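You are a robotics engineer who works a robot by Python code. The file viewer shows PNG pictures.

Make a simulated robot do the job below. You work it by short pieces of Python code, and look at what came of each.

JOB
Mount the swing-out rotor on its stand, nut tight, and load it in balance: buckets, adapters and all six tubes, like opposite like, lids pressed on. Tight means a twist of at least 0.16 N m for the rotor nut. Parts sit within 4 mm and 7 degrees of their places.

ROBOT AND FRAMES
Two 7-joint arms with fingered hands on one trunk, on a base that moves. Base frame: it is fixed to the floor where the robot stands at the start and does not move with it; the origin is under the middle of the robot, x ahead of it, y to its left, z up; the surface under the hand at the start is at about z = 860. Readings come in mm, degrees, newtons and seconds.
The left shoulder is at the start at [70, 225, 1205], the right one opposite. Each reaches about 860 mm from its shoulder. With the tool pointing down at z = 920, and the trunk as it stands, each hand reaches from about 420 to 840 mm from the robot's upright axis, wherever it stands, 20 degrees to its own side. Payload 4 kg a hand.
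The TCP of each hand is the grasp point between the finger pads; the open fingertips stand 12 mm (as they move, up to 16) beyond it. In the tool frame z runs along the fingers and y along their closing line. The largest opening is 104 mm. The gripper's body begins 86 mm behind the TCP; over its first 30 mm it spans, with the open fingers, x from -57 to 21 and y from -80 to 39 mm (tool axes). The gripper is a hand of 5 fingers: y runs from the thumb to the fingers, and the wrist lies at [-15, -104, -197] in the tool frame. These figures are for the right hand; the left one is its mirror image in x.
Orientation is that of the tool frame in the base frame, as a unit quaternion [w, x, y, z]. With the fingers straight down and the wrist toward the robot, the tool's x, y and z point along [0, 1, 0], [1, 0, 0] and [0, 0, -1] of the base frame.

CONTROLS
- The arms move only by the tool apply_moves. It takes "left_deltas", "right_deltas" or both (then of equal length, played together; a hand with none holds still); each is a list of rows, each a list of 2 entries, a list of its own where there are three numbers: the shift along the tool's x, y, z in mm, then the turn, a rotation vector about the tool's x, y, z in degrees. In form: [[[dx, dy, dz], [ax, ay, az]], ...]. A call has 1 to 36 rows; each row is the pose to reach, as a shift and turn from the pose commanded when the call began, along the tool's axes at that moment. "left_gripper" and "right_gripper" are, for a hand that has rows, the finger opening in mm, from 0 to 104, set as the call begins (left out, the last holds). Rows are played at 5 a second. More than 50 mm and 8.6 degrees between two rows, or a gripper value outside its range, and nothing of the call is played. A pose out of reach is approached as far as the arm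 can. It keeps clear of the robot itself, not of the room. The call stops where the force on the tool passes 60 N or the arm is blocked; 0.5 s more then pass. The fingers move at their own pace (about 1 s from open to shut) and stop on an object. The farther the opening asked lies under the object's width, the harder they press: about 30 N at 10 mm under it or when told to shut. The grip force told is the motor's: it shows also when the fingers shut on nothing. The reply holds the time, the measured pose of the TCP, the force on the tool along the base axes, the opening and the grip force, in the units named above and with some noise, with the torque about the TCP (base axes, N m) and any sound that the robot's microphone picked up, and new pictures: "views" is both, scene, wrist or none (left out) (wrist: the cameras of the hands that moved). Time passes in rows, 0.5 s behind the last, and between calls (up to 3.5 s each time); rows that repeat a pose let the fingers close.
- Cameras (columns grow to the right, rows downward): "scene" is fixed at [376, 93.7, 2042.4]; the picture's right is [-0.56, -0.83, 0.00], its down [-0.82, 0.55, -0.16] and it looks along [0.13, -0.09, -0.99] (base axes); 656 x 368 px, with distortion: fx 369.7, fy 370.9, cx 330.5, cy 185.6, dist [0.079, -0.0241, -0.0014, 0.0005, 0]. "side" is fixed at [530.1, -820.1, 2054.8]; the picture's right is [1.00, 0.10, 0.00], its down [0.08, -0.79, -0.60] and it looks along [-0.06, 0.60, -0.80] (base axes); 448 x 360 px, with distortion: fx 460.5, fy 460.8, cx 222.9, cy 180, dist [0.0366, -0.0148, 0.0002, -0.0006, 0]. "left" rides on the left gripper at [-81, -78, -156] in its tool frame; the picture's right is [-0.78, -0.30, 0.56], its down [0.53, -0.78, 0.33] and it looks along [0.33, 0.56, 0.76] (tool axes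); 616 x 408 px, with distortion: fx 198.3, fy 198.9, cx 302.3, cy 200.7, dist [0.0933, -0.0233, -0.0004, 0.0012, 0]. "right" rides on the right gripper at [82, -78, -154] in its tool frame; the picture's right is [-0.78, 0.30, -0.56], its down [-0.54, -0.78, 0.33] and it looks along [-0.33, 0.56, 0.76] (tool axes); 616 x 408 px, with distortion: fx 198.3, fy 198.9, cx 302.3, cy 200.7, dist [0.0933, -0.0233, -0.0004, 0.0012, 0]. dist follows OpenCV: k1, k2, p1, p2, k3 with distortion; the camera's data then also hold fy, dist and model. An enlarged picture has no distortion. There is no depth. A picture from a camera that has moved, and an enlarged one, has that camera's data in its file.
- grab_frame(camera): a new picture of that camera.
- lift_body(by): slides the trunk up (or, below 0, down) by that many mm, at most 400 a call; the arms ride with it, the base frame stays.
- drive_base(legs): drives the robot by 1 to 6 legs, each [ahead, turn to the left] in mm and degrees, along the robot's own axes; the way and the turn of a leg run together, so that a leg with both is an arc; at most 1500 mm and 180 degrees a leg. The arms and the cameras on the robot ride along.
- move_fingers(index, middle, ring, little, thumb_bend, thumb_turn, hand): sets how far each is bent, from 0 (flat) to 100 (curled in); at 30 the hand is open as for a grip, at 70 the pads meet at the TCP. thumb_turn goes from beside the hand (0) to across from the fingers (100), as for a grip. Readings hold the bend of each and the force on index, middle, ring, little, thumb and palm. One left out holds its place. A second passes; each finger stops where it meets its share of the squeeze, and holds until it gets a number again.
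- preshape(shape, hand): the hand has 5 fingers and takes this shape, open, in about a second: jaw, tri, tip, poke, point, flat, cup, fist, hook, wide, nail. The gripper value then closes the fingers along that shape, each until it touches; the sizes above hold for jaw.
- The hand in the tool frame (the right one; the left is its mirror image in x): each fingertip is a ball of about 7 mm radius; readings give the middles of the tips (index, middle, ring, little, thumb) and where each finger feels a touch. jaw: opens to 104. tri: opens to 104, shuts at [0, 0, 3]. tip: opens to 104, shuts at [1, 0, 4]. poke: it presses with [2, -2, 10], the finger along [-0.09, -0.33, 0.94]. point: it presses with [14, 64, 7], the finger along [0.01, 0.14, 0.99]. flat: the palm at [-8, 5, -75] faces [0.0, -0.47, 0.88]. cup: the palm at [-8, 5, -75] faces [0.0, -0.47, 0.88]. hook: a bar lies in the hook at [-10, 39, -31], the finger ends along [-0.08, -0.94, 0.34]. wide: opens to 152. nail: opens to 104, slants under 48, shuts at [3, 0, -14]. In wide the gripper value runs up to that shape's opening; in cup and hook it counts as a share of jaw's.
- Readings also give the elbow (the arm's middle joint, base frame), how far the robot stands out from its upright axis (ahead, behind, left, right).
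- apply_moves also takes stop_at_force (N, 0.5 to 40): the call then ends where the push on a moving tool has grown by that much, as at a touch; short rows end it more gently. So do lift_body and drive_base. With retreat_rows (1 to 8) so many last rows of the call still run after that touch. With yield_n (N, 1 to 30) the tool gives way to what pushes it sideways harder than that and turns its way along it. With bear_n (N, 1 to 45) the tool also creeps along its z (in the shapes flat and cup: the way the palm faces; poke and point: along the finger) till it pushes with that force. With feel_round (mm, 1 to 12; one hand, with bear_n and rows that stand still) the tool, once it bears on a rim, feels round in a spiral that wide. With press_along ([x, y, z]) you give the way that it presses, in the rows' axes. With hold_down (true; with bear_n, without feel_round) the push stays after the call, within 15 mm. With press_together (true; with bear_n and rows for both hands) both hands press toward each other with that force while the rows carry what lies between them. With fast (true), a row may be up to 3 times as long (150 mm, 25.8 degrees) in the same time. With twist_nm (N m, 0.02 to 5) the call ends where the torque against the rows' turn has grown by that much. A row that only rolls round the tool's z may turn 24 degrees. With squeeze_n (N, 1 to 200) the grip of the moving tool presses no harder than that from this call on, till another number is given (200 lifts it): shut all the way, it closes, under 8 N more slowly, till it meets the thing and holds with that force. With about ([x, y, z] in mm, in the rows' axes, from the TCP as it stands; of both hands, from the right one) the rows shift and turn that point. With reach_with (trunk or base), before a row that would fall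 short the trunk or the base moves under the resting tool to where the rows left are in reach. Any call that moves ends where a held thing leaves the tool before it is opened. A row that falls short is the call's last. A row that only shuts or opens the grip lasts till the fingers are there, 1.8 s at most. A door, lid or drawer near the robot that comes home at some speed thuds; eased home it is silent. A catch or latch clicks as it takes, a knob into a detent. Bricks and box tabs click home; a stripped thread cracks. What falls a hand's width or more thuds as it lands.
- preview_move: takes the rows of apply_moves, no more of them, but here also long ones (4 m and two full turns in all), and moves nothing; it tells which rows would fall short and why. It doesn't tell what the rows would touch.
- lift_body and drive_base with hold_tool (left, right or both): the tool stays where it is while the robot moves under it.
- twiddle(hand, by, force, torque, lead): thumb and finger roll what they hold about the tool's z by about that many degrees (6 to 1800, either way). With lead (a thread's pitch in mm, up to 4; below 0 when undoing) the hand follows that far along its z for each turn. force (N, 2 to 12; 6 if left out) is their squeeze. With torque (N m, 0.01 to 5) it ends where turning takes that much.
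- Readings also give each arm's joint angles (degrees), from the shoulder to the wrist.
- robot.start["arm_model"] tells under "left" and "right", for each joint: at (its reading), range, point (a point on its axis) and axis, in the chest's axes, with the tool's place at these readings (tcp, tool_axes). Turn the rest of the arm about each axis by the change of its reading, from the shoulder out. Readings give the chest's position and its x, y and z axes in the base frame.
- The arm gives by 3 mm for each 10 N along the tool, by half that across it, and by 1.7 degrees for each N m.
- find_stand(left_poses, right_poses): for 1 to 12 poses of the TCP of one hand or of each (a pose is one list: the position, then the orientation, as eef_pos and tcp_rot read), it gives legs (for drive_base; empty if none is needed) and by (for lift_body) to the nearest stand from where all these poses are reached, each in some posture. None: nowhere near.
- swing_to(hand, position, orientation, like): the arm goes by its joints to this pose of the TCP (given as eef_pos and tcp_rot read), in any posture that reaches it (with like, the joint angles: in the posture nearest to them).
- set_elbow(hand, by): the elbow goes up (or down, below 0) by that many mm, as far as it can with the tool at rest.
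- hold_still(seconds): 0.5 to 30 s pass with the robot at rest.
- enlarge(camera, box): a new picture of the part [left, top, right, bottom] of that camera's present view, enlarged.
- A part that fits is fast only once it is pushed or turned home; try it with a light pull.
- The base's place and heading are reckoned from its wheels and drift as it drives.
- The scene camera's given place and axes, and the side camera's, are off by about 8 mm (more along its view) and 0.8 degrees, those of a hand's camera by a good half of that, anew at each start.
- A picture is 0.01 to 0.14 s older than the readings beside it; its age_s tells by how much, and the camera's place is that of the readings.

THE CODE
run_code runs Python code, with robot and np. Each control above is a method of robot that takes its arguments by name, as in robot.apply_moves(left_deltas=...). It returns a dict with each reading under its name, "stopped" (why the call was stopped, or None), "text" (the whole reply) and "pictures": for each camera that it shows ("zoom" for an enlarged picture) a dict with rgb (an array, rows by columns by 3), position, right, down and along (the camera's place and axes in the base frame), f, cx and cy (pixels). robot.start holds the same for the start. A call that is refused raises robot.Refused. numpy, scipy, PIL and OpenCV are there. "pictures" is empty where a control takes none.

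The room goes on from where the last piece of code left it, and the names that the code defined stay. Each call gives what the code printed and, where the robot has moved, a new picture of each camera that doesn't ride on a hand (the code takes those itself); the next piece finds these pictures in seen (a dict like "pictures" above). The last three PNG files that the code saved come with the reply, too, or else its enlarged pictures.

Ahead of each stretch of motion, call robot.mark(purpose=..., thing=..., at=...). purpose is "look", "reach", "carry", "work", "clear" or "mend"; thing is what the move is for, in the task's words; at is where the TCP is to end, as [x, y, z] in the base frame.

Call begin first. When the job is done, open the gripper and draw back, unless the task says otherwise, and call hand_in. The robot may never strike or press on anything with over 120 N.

Request:
begin()

```text
The code runs in /workdir/runs/start0.
time: 0.0
left_eef_pos: [574.4, 207.3, 1157.8]
left_tcp_rot: [-0.001, 0.707, 0.707, 0.0]
left_wrist_force: [-0.6, -0.1, 0.2]
left_moment: [0.0, 0.01, 0.0]
left_gripper_width: 103.8
left_gripper_force: 0.1
left_shape: jaw
left_bend: [30.0, 30.0, 30.0, 30.0, 30.0, 97.0]
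left_finger forces: [0.0, 0.0, 0.0, 0.0, 0.0, 0.0]
left_fingertips: [[-6.2, 57.8, 3.4], [10.9, 60.2, 3.9], [27.8, 59.9, 0.0], [43.3, 56.9, -19.4], [0.6, -58.2, 1.7]]
left_joint angles: [73.0, 34.7, -36.9, 103.6, 50.2, -110.1, 40.9]
left_elbow: [341.1, 405.2, 1136.9]
right_eef_pos: [477.6, -282.6, 1148.3]
right_tcp_rot: [0.0, 0.707, 0.707, 0.001]
right_wrist_force: [0.9, 0.5, -0.4]
right_moment: [0.01, -0.02, 0.01]
right_gripper_width: 103.8
right_gripper_force: 0.1
right_shape: jaw
right_bend: [30.0, 30.0, 30.0, 30.0, 30.0, 97.0]
right_finger forces: [0.1, 0.0, 0.0, 0.0, 0.0, 0.0]
right_fingertips: [[5.7, 57.9, 2.8], [-10.6, 59.1, 4.5], [-28.0, 59.2, -0.2], [-42.8, 57.3, -18.7], [0.4, -59.2, 1.7]]
right_joint angles: [-12.9, 125.8, 25.2, 122.7, 94.6, -53.2, 53.9]
right_elbow: [130.7, -486.7, 1392.9]
trunk travel left (down, up): [-700.0, 240.0]
robot x, y, heading: [2.9, -0.8, -0.2]
stands out: [651.0, 270.0, 483.0, 569.0]
chest position: [0.6, 0.3, 1205.1]
chest axes: [[1.0, 0.0, -0.0002], [0.0, 1.0, 0.0], [0.0002, 0.0, 1.0]]
at 0 s; pictures: scene, side
```

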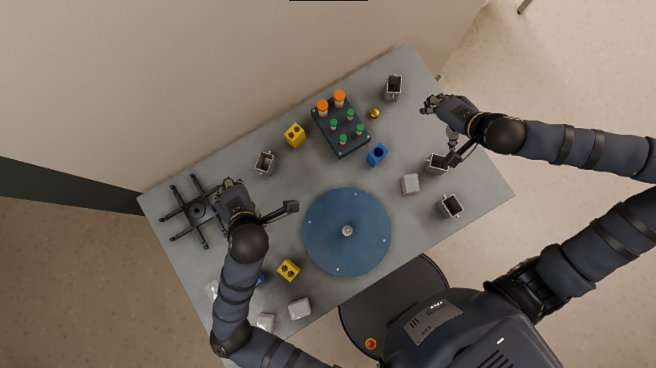

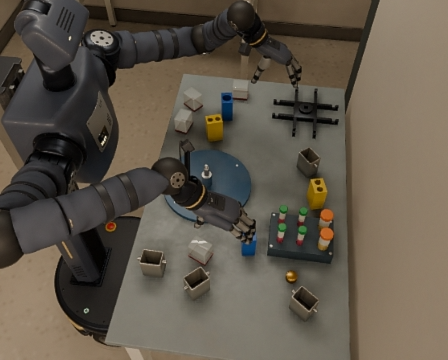

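```python
import cv2, json
from PIL import Image
print(robot.start.keys())
print(robot.start['arm_model'])
for k,v in robot.start['pictures'].items():
    print(k,{a:b for a,b in v.items() if a!='rgb'})
def save(p,name):
    Image.fromarray(np.asarray(p['rgb']).astype(np.uint8)).save(name)
r=robot.enlarge(camera='scene',box=[130,30,530,368])
z=r['pictures']['zoom']; print(z['rgb'].shape,{a:b for a,b in z.items() if a!='rgb'})
save(z,'a.png')
r=robot.enlarge(camera='side',box=[100,60,370,360])
z=r['pictures']['zoom']; print(z['rgb'].shape,{a:b for a,b in z.items() if a!='rgb'})
save(z,'b.png')
```

```text
dict_keys(['stopped', 'text', 'time', 'left_eef_pos', 'left_tcp_rot', 'left_wrist_force', 'left_moment', 'left_gripper_width', 'left_gripper_force', 'left_shape', 'left_bend', 'left_finger forces', 'left_fingertips', 'left_joint angles', 'left_elbow', 'right_eef_pos', 'right_tcp_rot', 'right_wrist_force', 'right_moment', 'right_gripper_width', 'right_gripper_force', 'right_shape', 'right_bend', 'right_finger forces', 'right_fingertips', 'right_joint angles', 'right_elbow', 'trunk travel left (down, up)', 'robot x, y, heading', 'stands out', 'chest position', 'chest axes', 'pictures', 'arm_model'])
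{'left': {'at': [72.99, 34.72, -36.9, 103.63, 50.2, -110.15, 40.85], 'range': [[-66.0, 170.0], [-23.0, 147.0], [-147.0, 147.0], [2.0, 144.0], [-164.0, 164.0], [-115.0, 115.0], [-172.0, 172.0]], 'point': [[69.8, 155.0, 0.1], [69.8, 225.0, 0.1], [147.6, 281.4, -23.7], [340.4, 403.1, -65.9], [394.0, 351.0, 2.2], [469.9, 221.6, 150.3], [503.0, 221.6, 106.4]], 'axis': [[0.0, -1.0, 0.0], [0.2923, 0.0, 0.9563], [-0.7861, -0.5695, 0.2403], [0.26, -0.6573, -0.7074], [-0.3598, 0.6138, -0.7027], [-0.522, -0.7566, -0.3937], [-0.6021, -0.0001, 0.7984]], 'slides': [False, False, False, False, False, False, False], 'tcp': [574.4, 206.6, -46.9], 'tool_axes': [[-0.0004, 1.0, -0.0002], [1.0, 0.0004, 0.0003], [0.0003, -0.0002, -1.0]]}, 'right': {'at': [-12.85, 125.77, 25.17, 122.73, 94.58, -53.23, 53.92], 'range': [[-66.0, 170.0], [-23.0, 147.0], [-147.0, 147.0], [2.0, 144.0], [-164.0, 164.0], [-115.0, 115.0], [-172.0, 172.0]], 'point': [[69.8, -155.0, 0.1], [69.8, -225.0, 0.1], [82.6, -305.3, 56.5], [131.8, -487.7, 190.9], [217.5, -434.4, 182.6], [372.7, -297.9, 141.7], [405.8, -297.9, 97.8]], 'axis': [[0.0, -1.0, 0.0], [-0.975, 0.0, 0.2222], [0.1299, -0.8114, 0.5699], [-0.2515, 0.529, 0.8105], [0.7366, 0.6478, -0.1942], [0.6459, -0.5886, 0.4861], [0.6016, 0.0005, -0.7988]], 'slides': [False, False, False, False, False, False, False], 'tcp': [477.1, -282.8, -55.6], 'tool_axes': [[-0.0005, 1.0, 0.0002], [1.0, 0.0005, -0.0002], [-0.0002, 0.0002, -1.0]]}}
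scene {'position': array([ 376. ,   93.7, 2042.4]), 'right': array([-0.5584, -0.8295,  0.    ]), 'down': array([-0.8186,  0.551 , -0.1622]), 'along': array([ 0.1346, -0.0906, -0.9868]), 'f': 369.7, 'cx': 330.5, 'cy': 185.6, 'fy': 370.9, 'dist': array([ 0.079 , -0.0241, -0.0014,  0.0005,  0.    ]), 'model': 'radial', 'age_s': 0.095}
right {'position': array([ 399.3, -199.2, 1303.9]), 'right': array([ 0.2958, -0.7761,  0.5569]), 'down': array([-0.7776, -0.5343, -0.3316]), 'along': array([ 0.5549, -0.3349, -0.7615]), 'f': 198.3, 'cx': 302.3, 'cy': 200.7, 'fy': 198.9, 'dist': array([ 0.0933, -0.0233, -0.0004,  0.0012,  0.    ]), 'model': 'radial', 'age_s': 0.096}
left {'position': array([ 497.3,  125.4, 1314.2]), 'right': array([-0.2951, -0.7761, -0.5574]), 'down': array([-0.777 ,  0.5344, -0.3327]), 'along': array([ 0.556 ,  0.3349, -0.7607]), 'f': 198.3, 'cx': 302.3, 'cy': 200.7, 'fy': 198.9, 'dist': array([ 0.0933, -0.0233, -0.0004,  0.0012,  0.    ]), 'model': 'radial', 'age_s': 0.105}
side {'position': array([ 530.1, -820.1, 2054.8]), 'right': array([0.9952, 0.0976, 0.    ]), 'down': array([ 0.0779, -0.7942, -0.6027]), 'along': array([-0.0588,  0.5998, -0.798 ]), 'f': 460.5, 'cx': 222.9, 'cy': 180.0, 'fy': 460.8, 'dist': array([ 0.0366, -0.0148,  0.0002, -0.0006,  0.    ]), 'model': 'radial', 'age_s': 0.103}
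(373, 656, 3) {'position': array([ 376. ,   93.7, 2042.4]), 'right': array([-0.5584, -0.8295,  0.    ]), 'down': array([-0.8186,  0.551 , -0.1622]), 'along': array([ 0.1346, -0.0906, -0.9868]), 'f': 415.5, 'cx': 328.5, 'cy': 171.6, 'age_s': 0.095}
(358, 448, 3) {'position': array([ 530.1, -820.1, 2054.8]), 'right': array([0.9952, 0.0976, 0.    ]), 'down': array([ 0.0779, -0.7942, -0.6027]), 'along': array([-0.0588,  0.5998, -0.798 ]), 'f': 552.8, 'cx': 209.4, 'cy': 143.5, 'age_s': 0.103}
at 0 s; pictures: a.png, b.png
```

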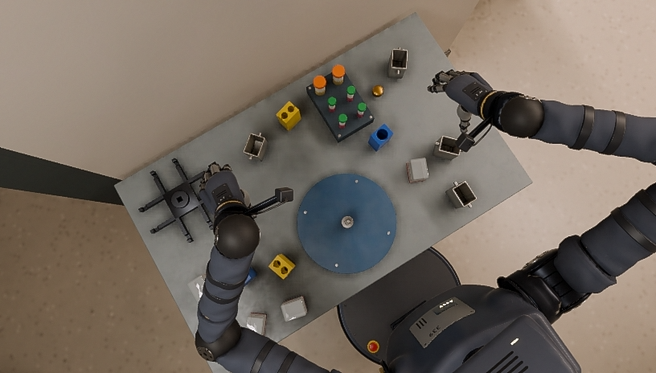

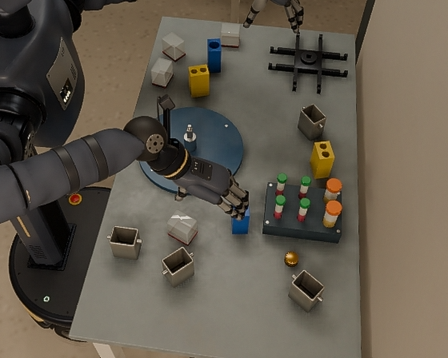

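```python
Z={}
def zoom(cam,box,name=None):
    r=robot.enlarge(camera=cam,box=box); z=r['pictures']['zoom']
    if name: Z[name]=z
    return z
def sheet(ims,name,cols=2,scale=1.0):
    ims=[np.asarray(i['rgb'] if isinstance(i,dict) else i).astype(np.uint8) for i in ims]
    h=max(i.shape[0] for i in ims); w=max(i.shape[1] for i in ims)
    rows=(len(ims)+cols-1)//cols
    S=np.zeros((rows*h,cols*w,3),np.uint8)
    for k,i in enumerate(ims):
        S[(k//cols)*h:(k//cols)*h+i.shape[0],(k%cols)*w:(k%cols)*w+i.shape[1]]=i
    if scale!=1: S=cv2.resize(S,None,fx=scale,fy=scale,interpolation=cv2.INTER_CUBIC)
    Image.fromarray(S).save(name)
a=[zoom('scene',b,n) for n,b in [('s_rotor',[140,165,260,255]),('s_stand',[290,185,400,280]),('s_rack',[280,85,400,175]),('s_rb',[380,140,480,225])]]
sheet(a,'a.png')
b=[zoom('side',b,n) for n,b in [('d_rotor',[262,75,352,145]),('d_stand',[165,145,255,220]),('d_rack',[260,170,350,265]),('d_rb',[135,230,225,305]),('d_l',[165,70,260,150]),('d_nut',[255,255,335,325])]]
sheet(b,'b.png',cols=3)
sheet([robot.start['pictures']['left'],robot.start['pictures']['right']],'c.png',cols=1,scale=1.6)
```

```text
at 0 s; pictures: a.png, b.png, c.png
```

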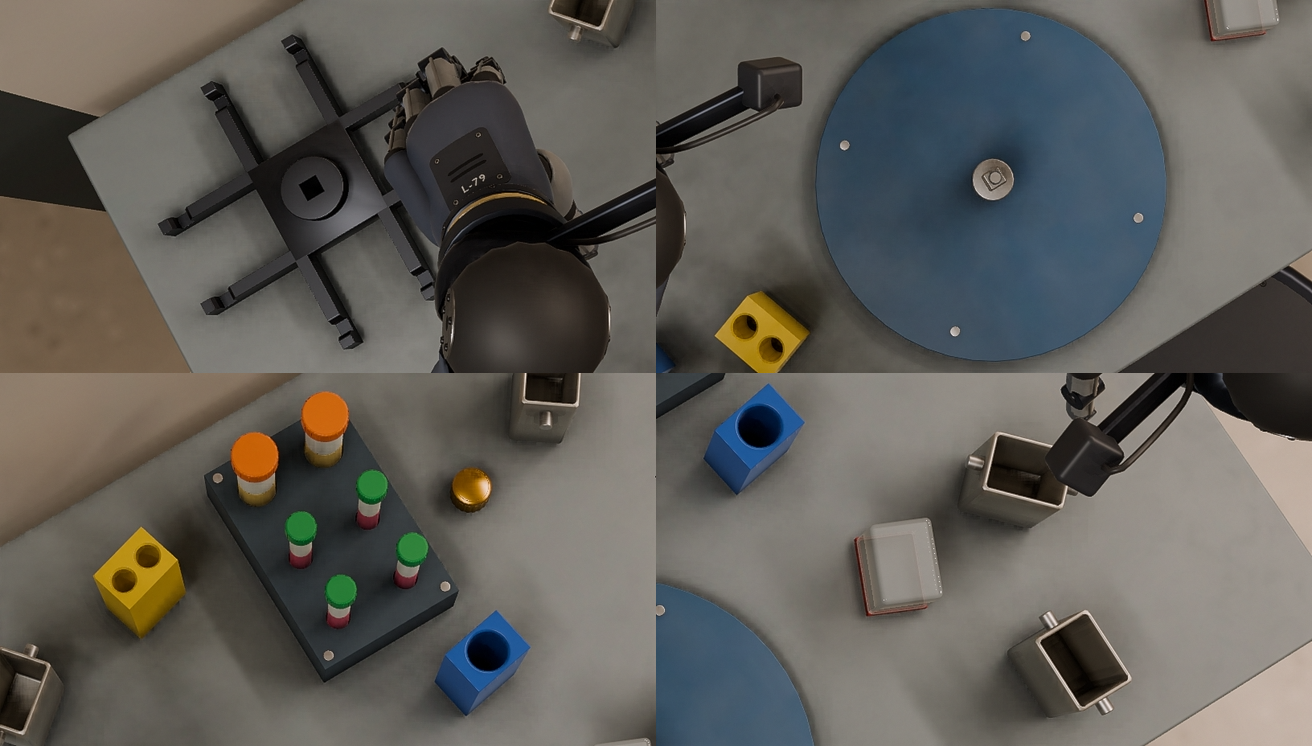

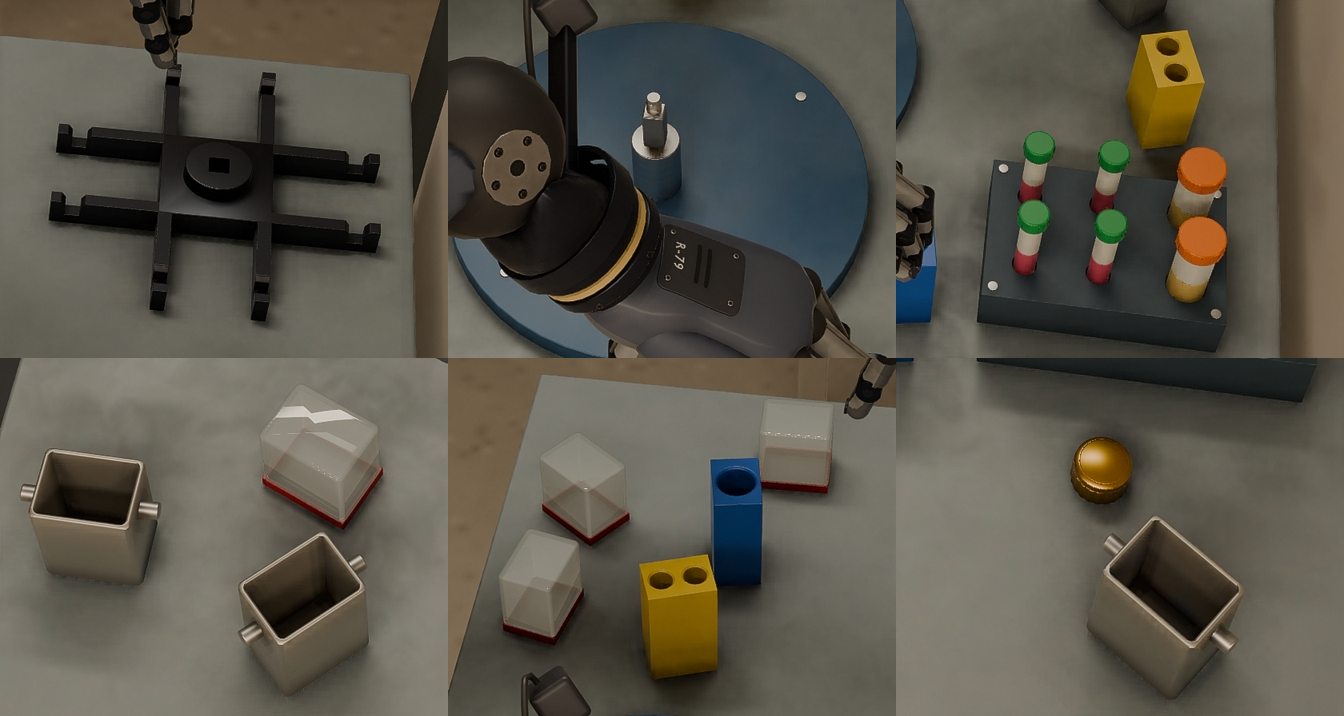

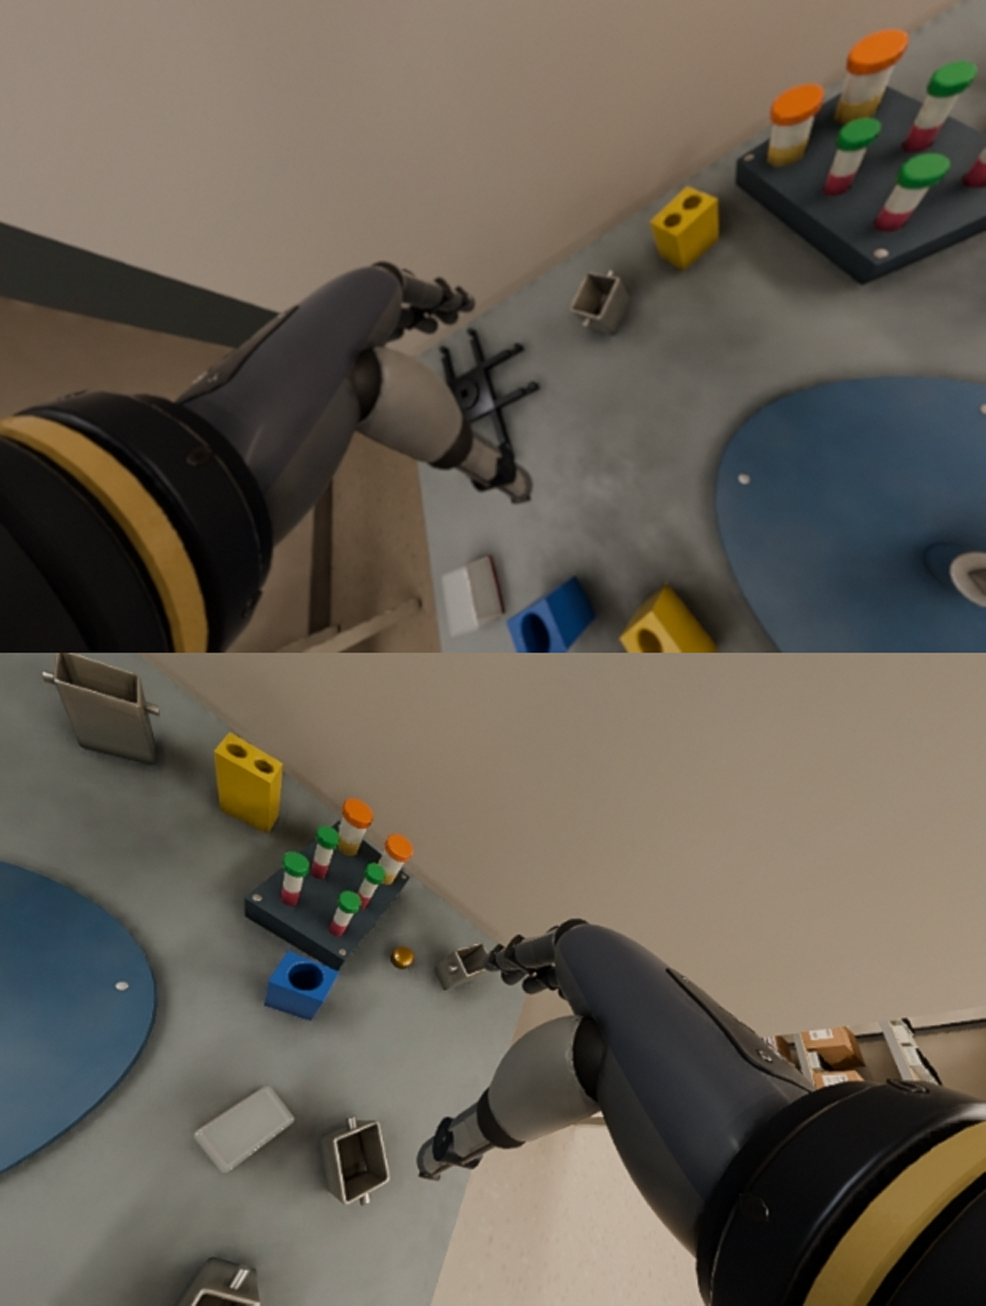

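```python
import time
from scipy.spatial.transform import Rotation as Rot
from scipy.optimize import least_squares
np.set_printoptions(precision=2,suppress=True,linewidth=160)
CAMSZ={'scene':(656,368),'side':(448,360),'left':(616,408),'right':(616,408)}
class Mos:
    # undistorted pinhole mosaic in the camera's own normalised coordinates
    def __init__(s,cam,region,k=6,r=None):
        W,H=CAMSZ[cam]; bw,bh=W/k,H/k
        l,t,rr,b=region
        nx=max(1,int(np.ceil((rr-l-bw)/(bw*0.85)))+1); ny=max(1,int(np.ceil((b-t-bh)/(bh*0.85)))+1)
        xs=np.linspace(l,rr-bw,nx) if nx>1 else [(l+rr-bw)/2]; ys=np.linspace(t,b-bh,ny) if ny>1 else [(t+b-bh)/2]
        zs=[]
        for y in ys:
            for x in xs:
                x=min(max(x,0),W-bw); y=min(max(y,0),H-bh)
                rep=robot.enlarge(camera=cam,box=[float(x),float(y),float(x+bw),float(y+bh)])
                zs.append(rep['pictures']['zoom'])
        s.rep={a:b for a,b in rep.items() if a!='pictures'}
        s.cam=cam; s.f=float(np.median([z['f'] for z in zs]))
        s.pos=np.mean([z['position'] for z in zs],0)
        R=np.mean([[z['right'],z['down'],z['along']] for z in zs],0); u,_,vt=np.linalg.svd(R); s.R=u@vt
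        umin=min(-z['cx']/z['f'] for z in zs); vmin=min(-z['cy']/z['f'] for z in zs)
        umax=max((z['rgb'].shape[1]-z['cx'])/z['f'] for z in zs); vmax=max((z['rgb'].shape[0]-z['cy'])/z['f'] for z in zs)
        s.cx=-umin*s.f; s.cy=-vmin*s.f
        w=int((umax-umin)*s.f)+1; h=int((vmax-vmin)*s.f)+1
        acc=np.zeros((h,w,3),np.float32); wt=np.zeros((h,w),np.float32)
        for z in zs:
            a=s.f/z['f']; M=np.array([[a,0,s.cx-a*z['cx']],[0,a,s.cy-a*z['cy']]])
            im=z['rgb'].astype(np.float32); hh,ww=im.shape[:2]
            m=np.minimum.outer(np.minimum(np.arange(hh),hh-1-np.arange(hh)),np.minimum(np.arange(ww),ww-1-np.arange(ww))).astype(np.float32)
            m=np.clip(m-1,0,30)
            m2=cv2.warpAffine(m,M,(w,h)); acc+=cv2.warpAffine(im,M,(w,h),flags=cv2.INTER_CUBIC)*m2[...,None]; wt+=m2
        s.rgb=np.clip(acc/np.maximum(wt,1e-6)[...,None],0,255).astype(np.uint8); s.n=len(zs); s.fs=[z['f'] for z in zs]
t=time.time()
M0={}
M0['scene']=Mos('scene',[135,40,520,360]); print(time.time()-t,M0['scene'].rgb.shape,M0['scene'].n,min(M0['scene'].fs),max(M0['scene'].fs))
M0['side']=Mos('side',[105,60,360,360]); print(time.time()-t,M0['side'].rgb.shape)
Image.fromarray(M0['scene'].rgb).save('a.png'); Image.fromarray(M0['side'].rgb).save('b.png')
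print(M0['side'].rep['text'])
```

```text
19.035494089126587 (1927, 2307, 3) 24 2229.7 2277.3
31.49799370765686 (1789, 1527, 3)
6.02 times; it has an f, cx and cy of its own
at 0 s; pictures: b.png
```

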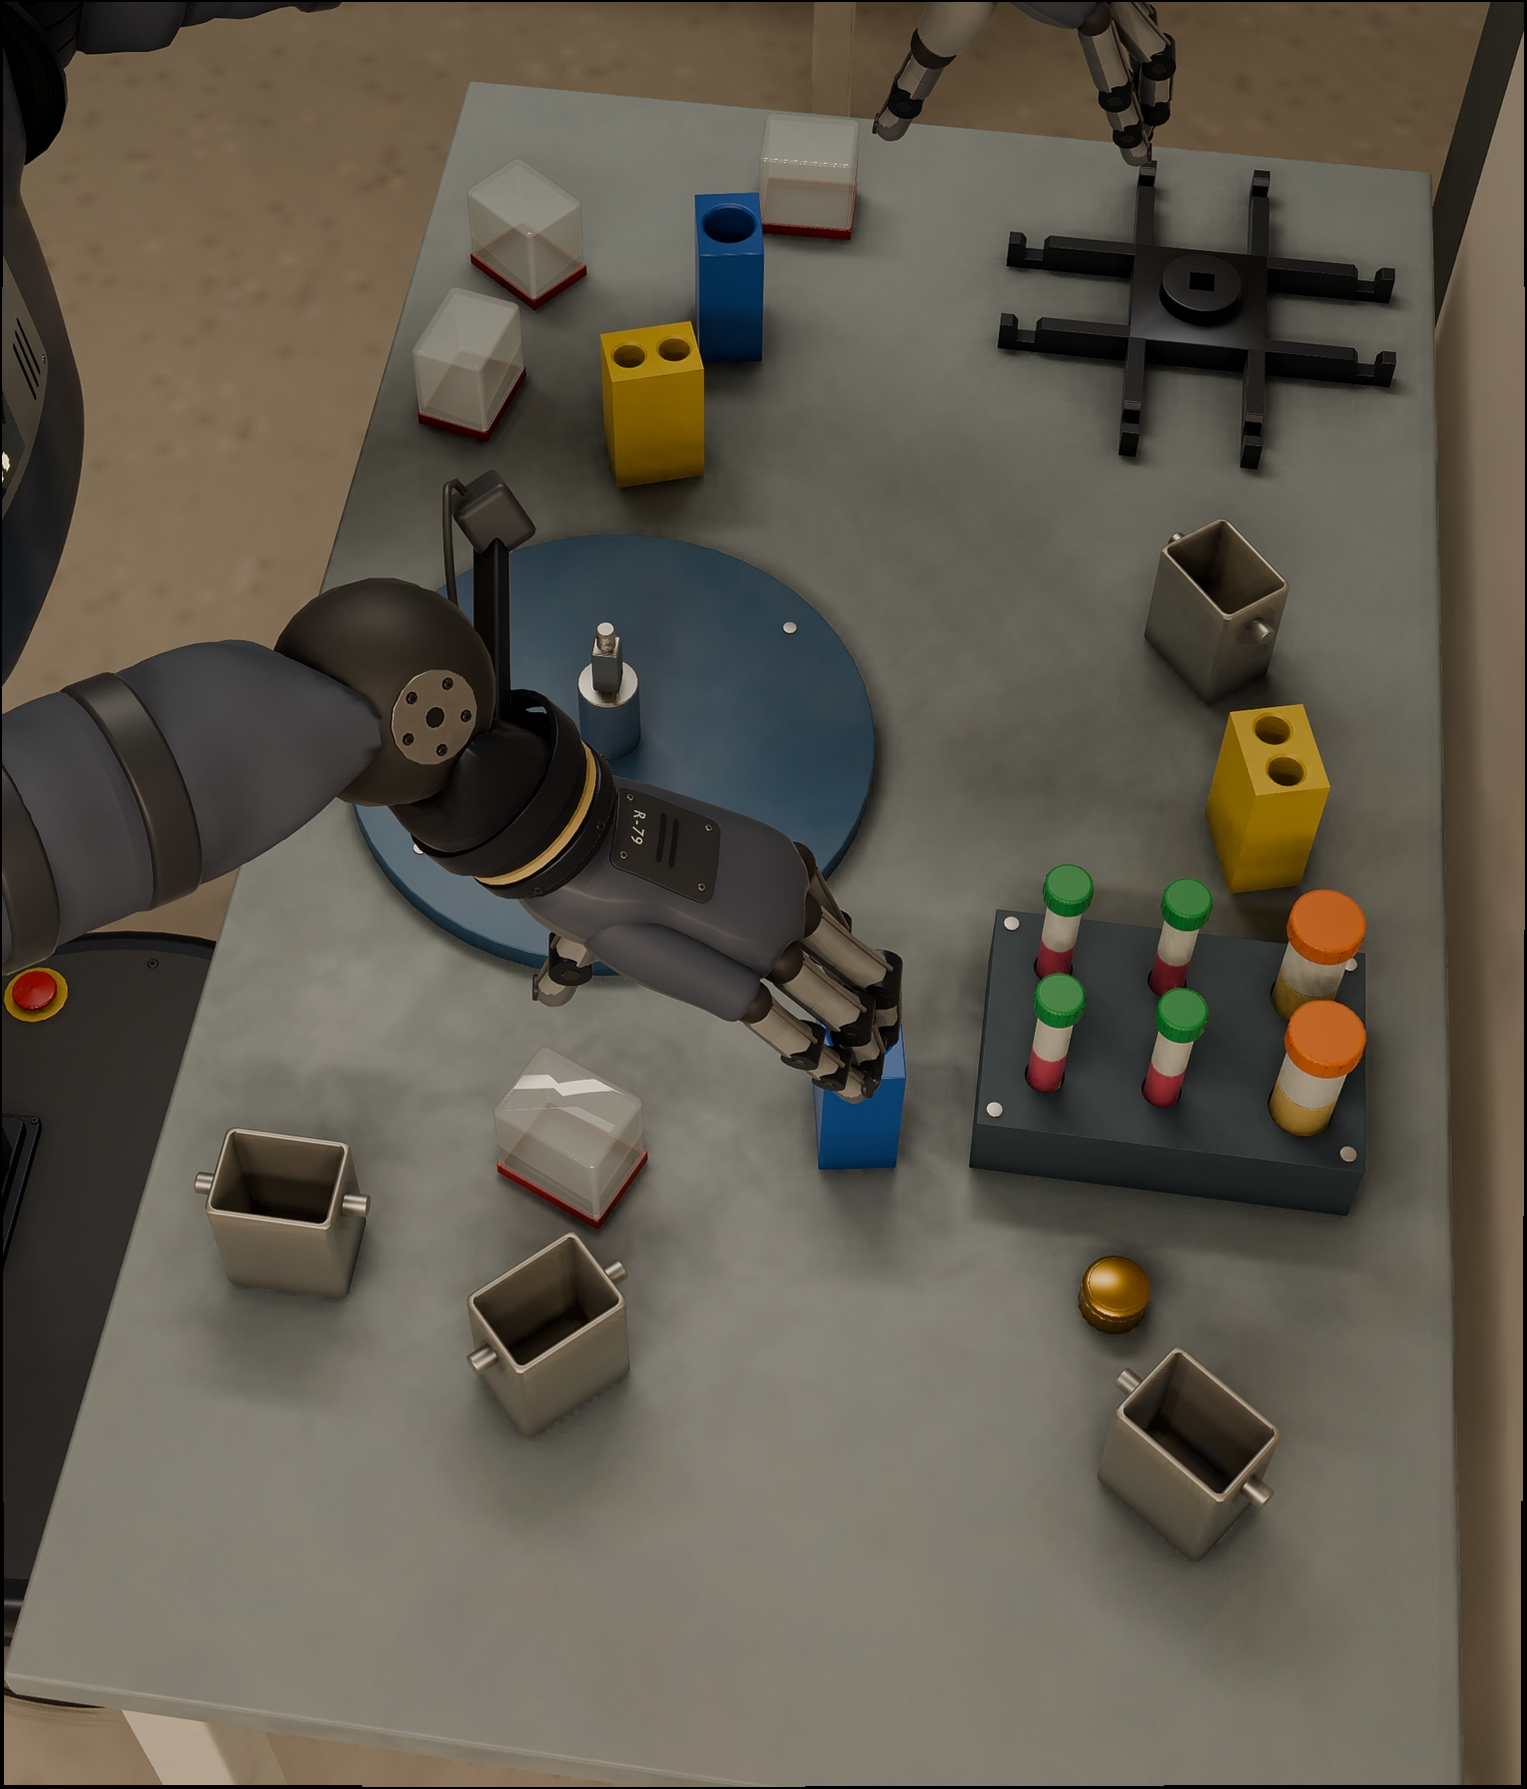

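```python
M0['left']=Mos('left',[250,0,616,408],k=4)
M0['right']=Mos('right',[0,0,380,408],k=4)
for c in ['left','right']:
    print(M0[c].rgb.shape,M0[c].pos,M0[c].R,M0[c].f,min(M0[c].fs),max(M0[c].fs))
print(M0['left'].rep)
Image.fromarray(M0['left'].rgb).save('l.png'); Image.fromarray(M0['right'].rgb).save('r.png')
```

```text
(1612, 1439, 3) [ 497.3  125.4 1314.2] [[-0.3  -0.78 -0.56]
 [-0.78  0.53 -0.33]
 [ 0.56  0.33 -0.76]] 824.9 806.6 850.1
(1616, 1501, 3) [ 399.3 -199.2 1303.9] [[ 0.3  -0.78  0.56]
 [-0.78 -0.53 -0.33]
 [ 0.55 -0.33 -0.76]] 824.2 803.7 848.5
{'stopped': None, 'text': '4.18 times; it has an f, cx and cy of its own', '4.18 times; it has an f, cx and cy of its own': ''}
at 0 s; pictures: l.png, r.png
```

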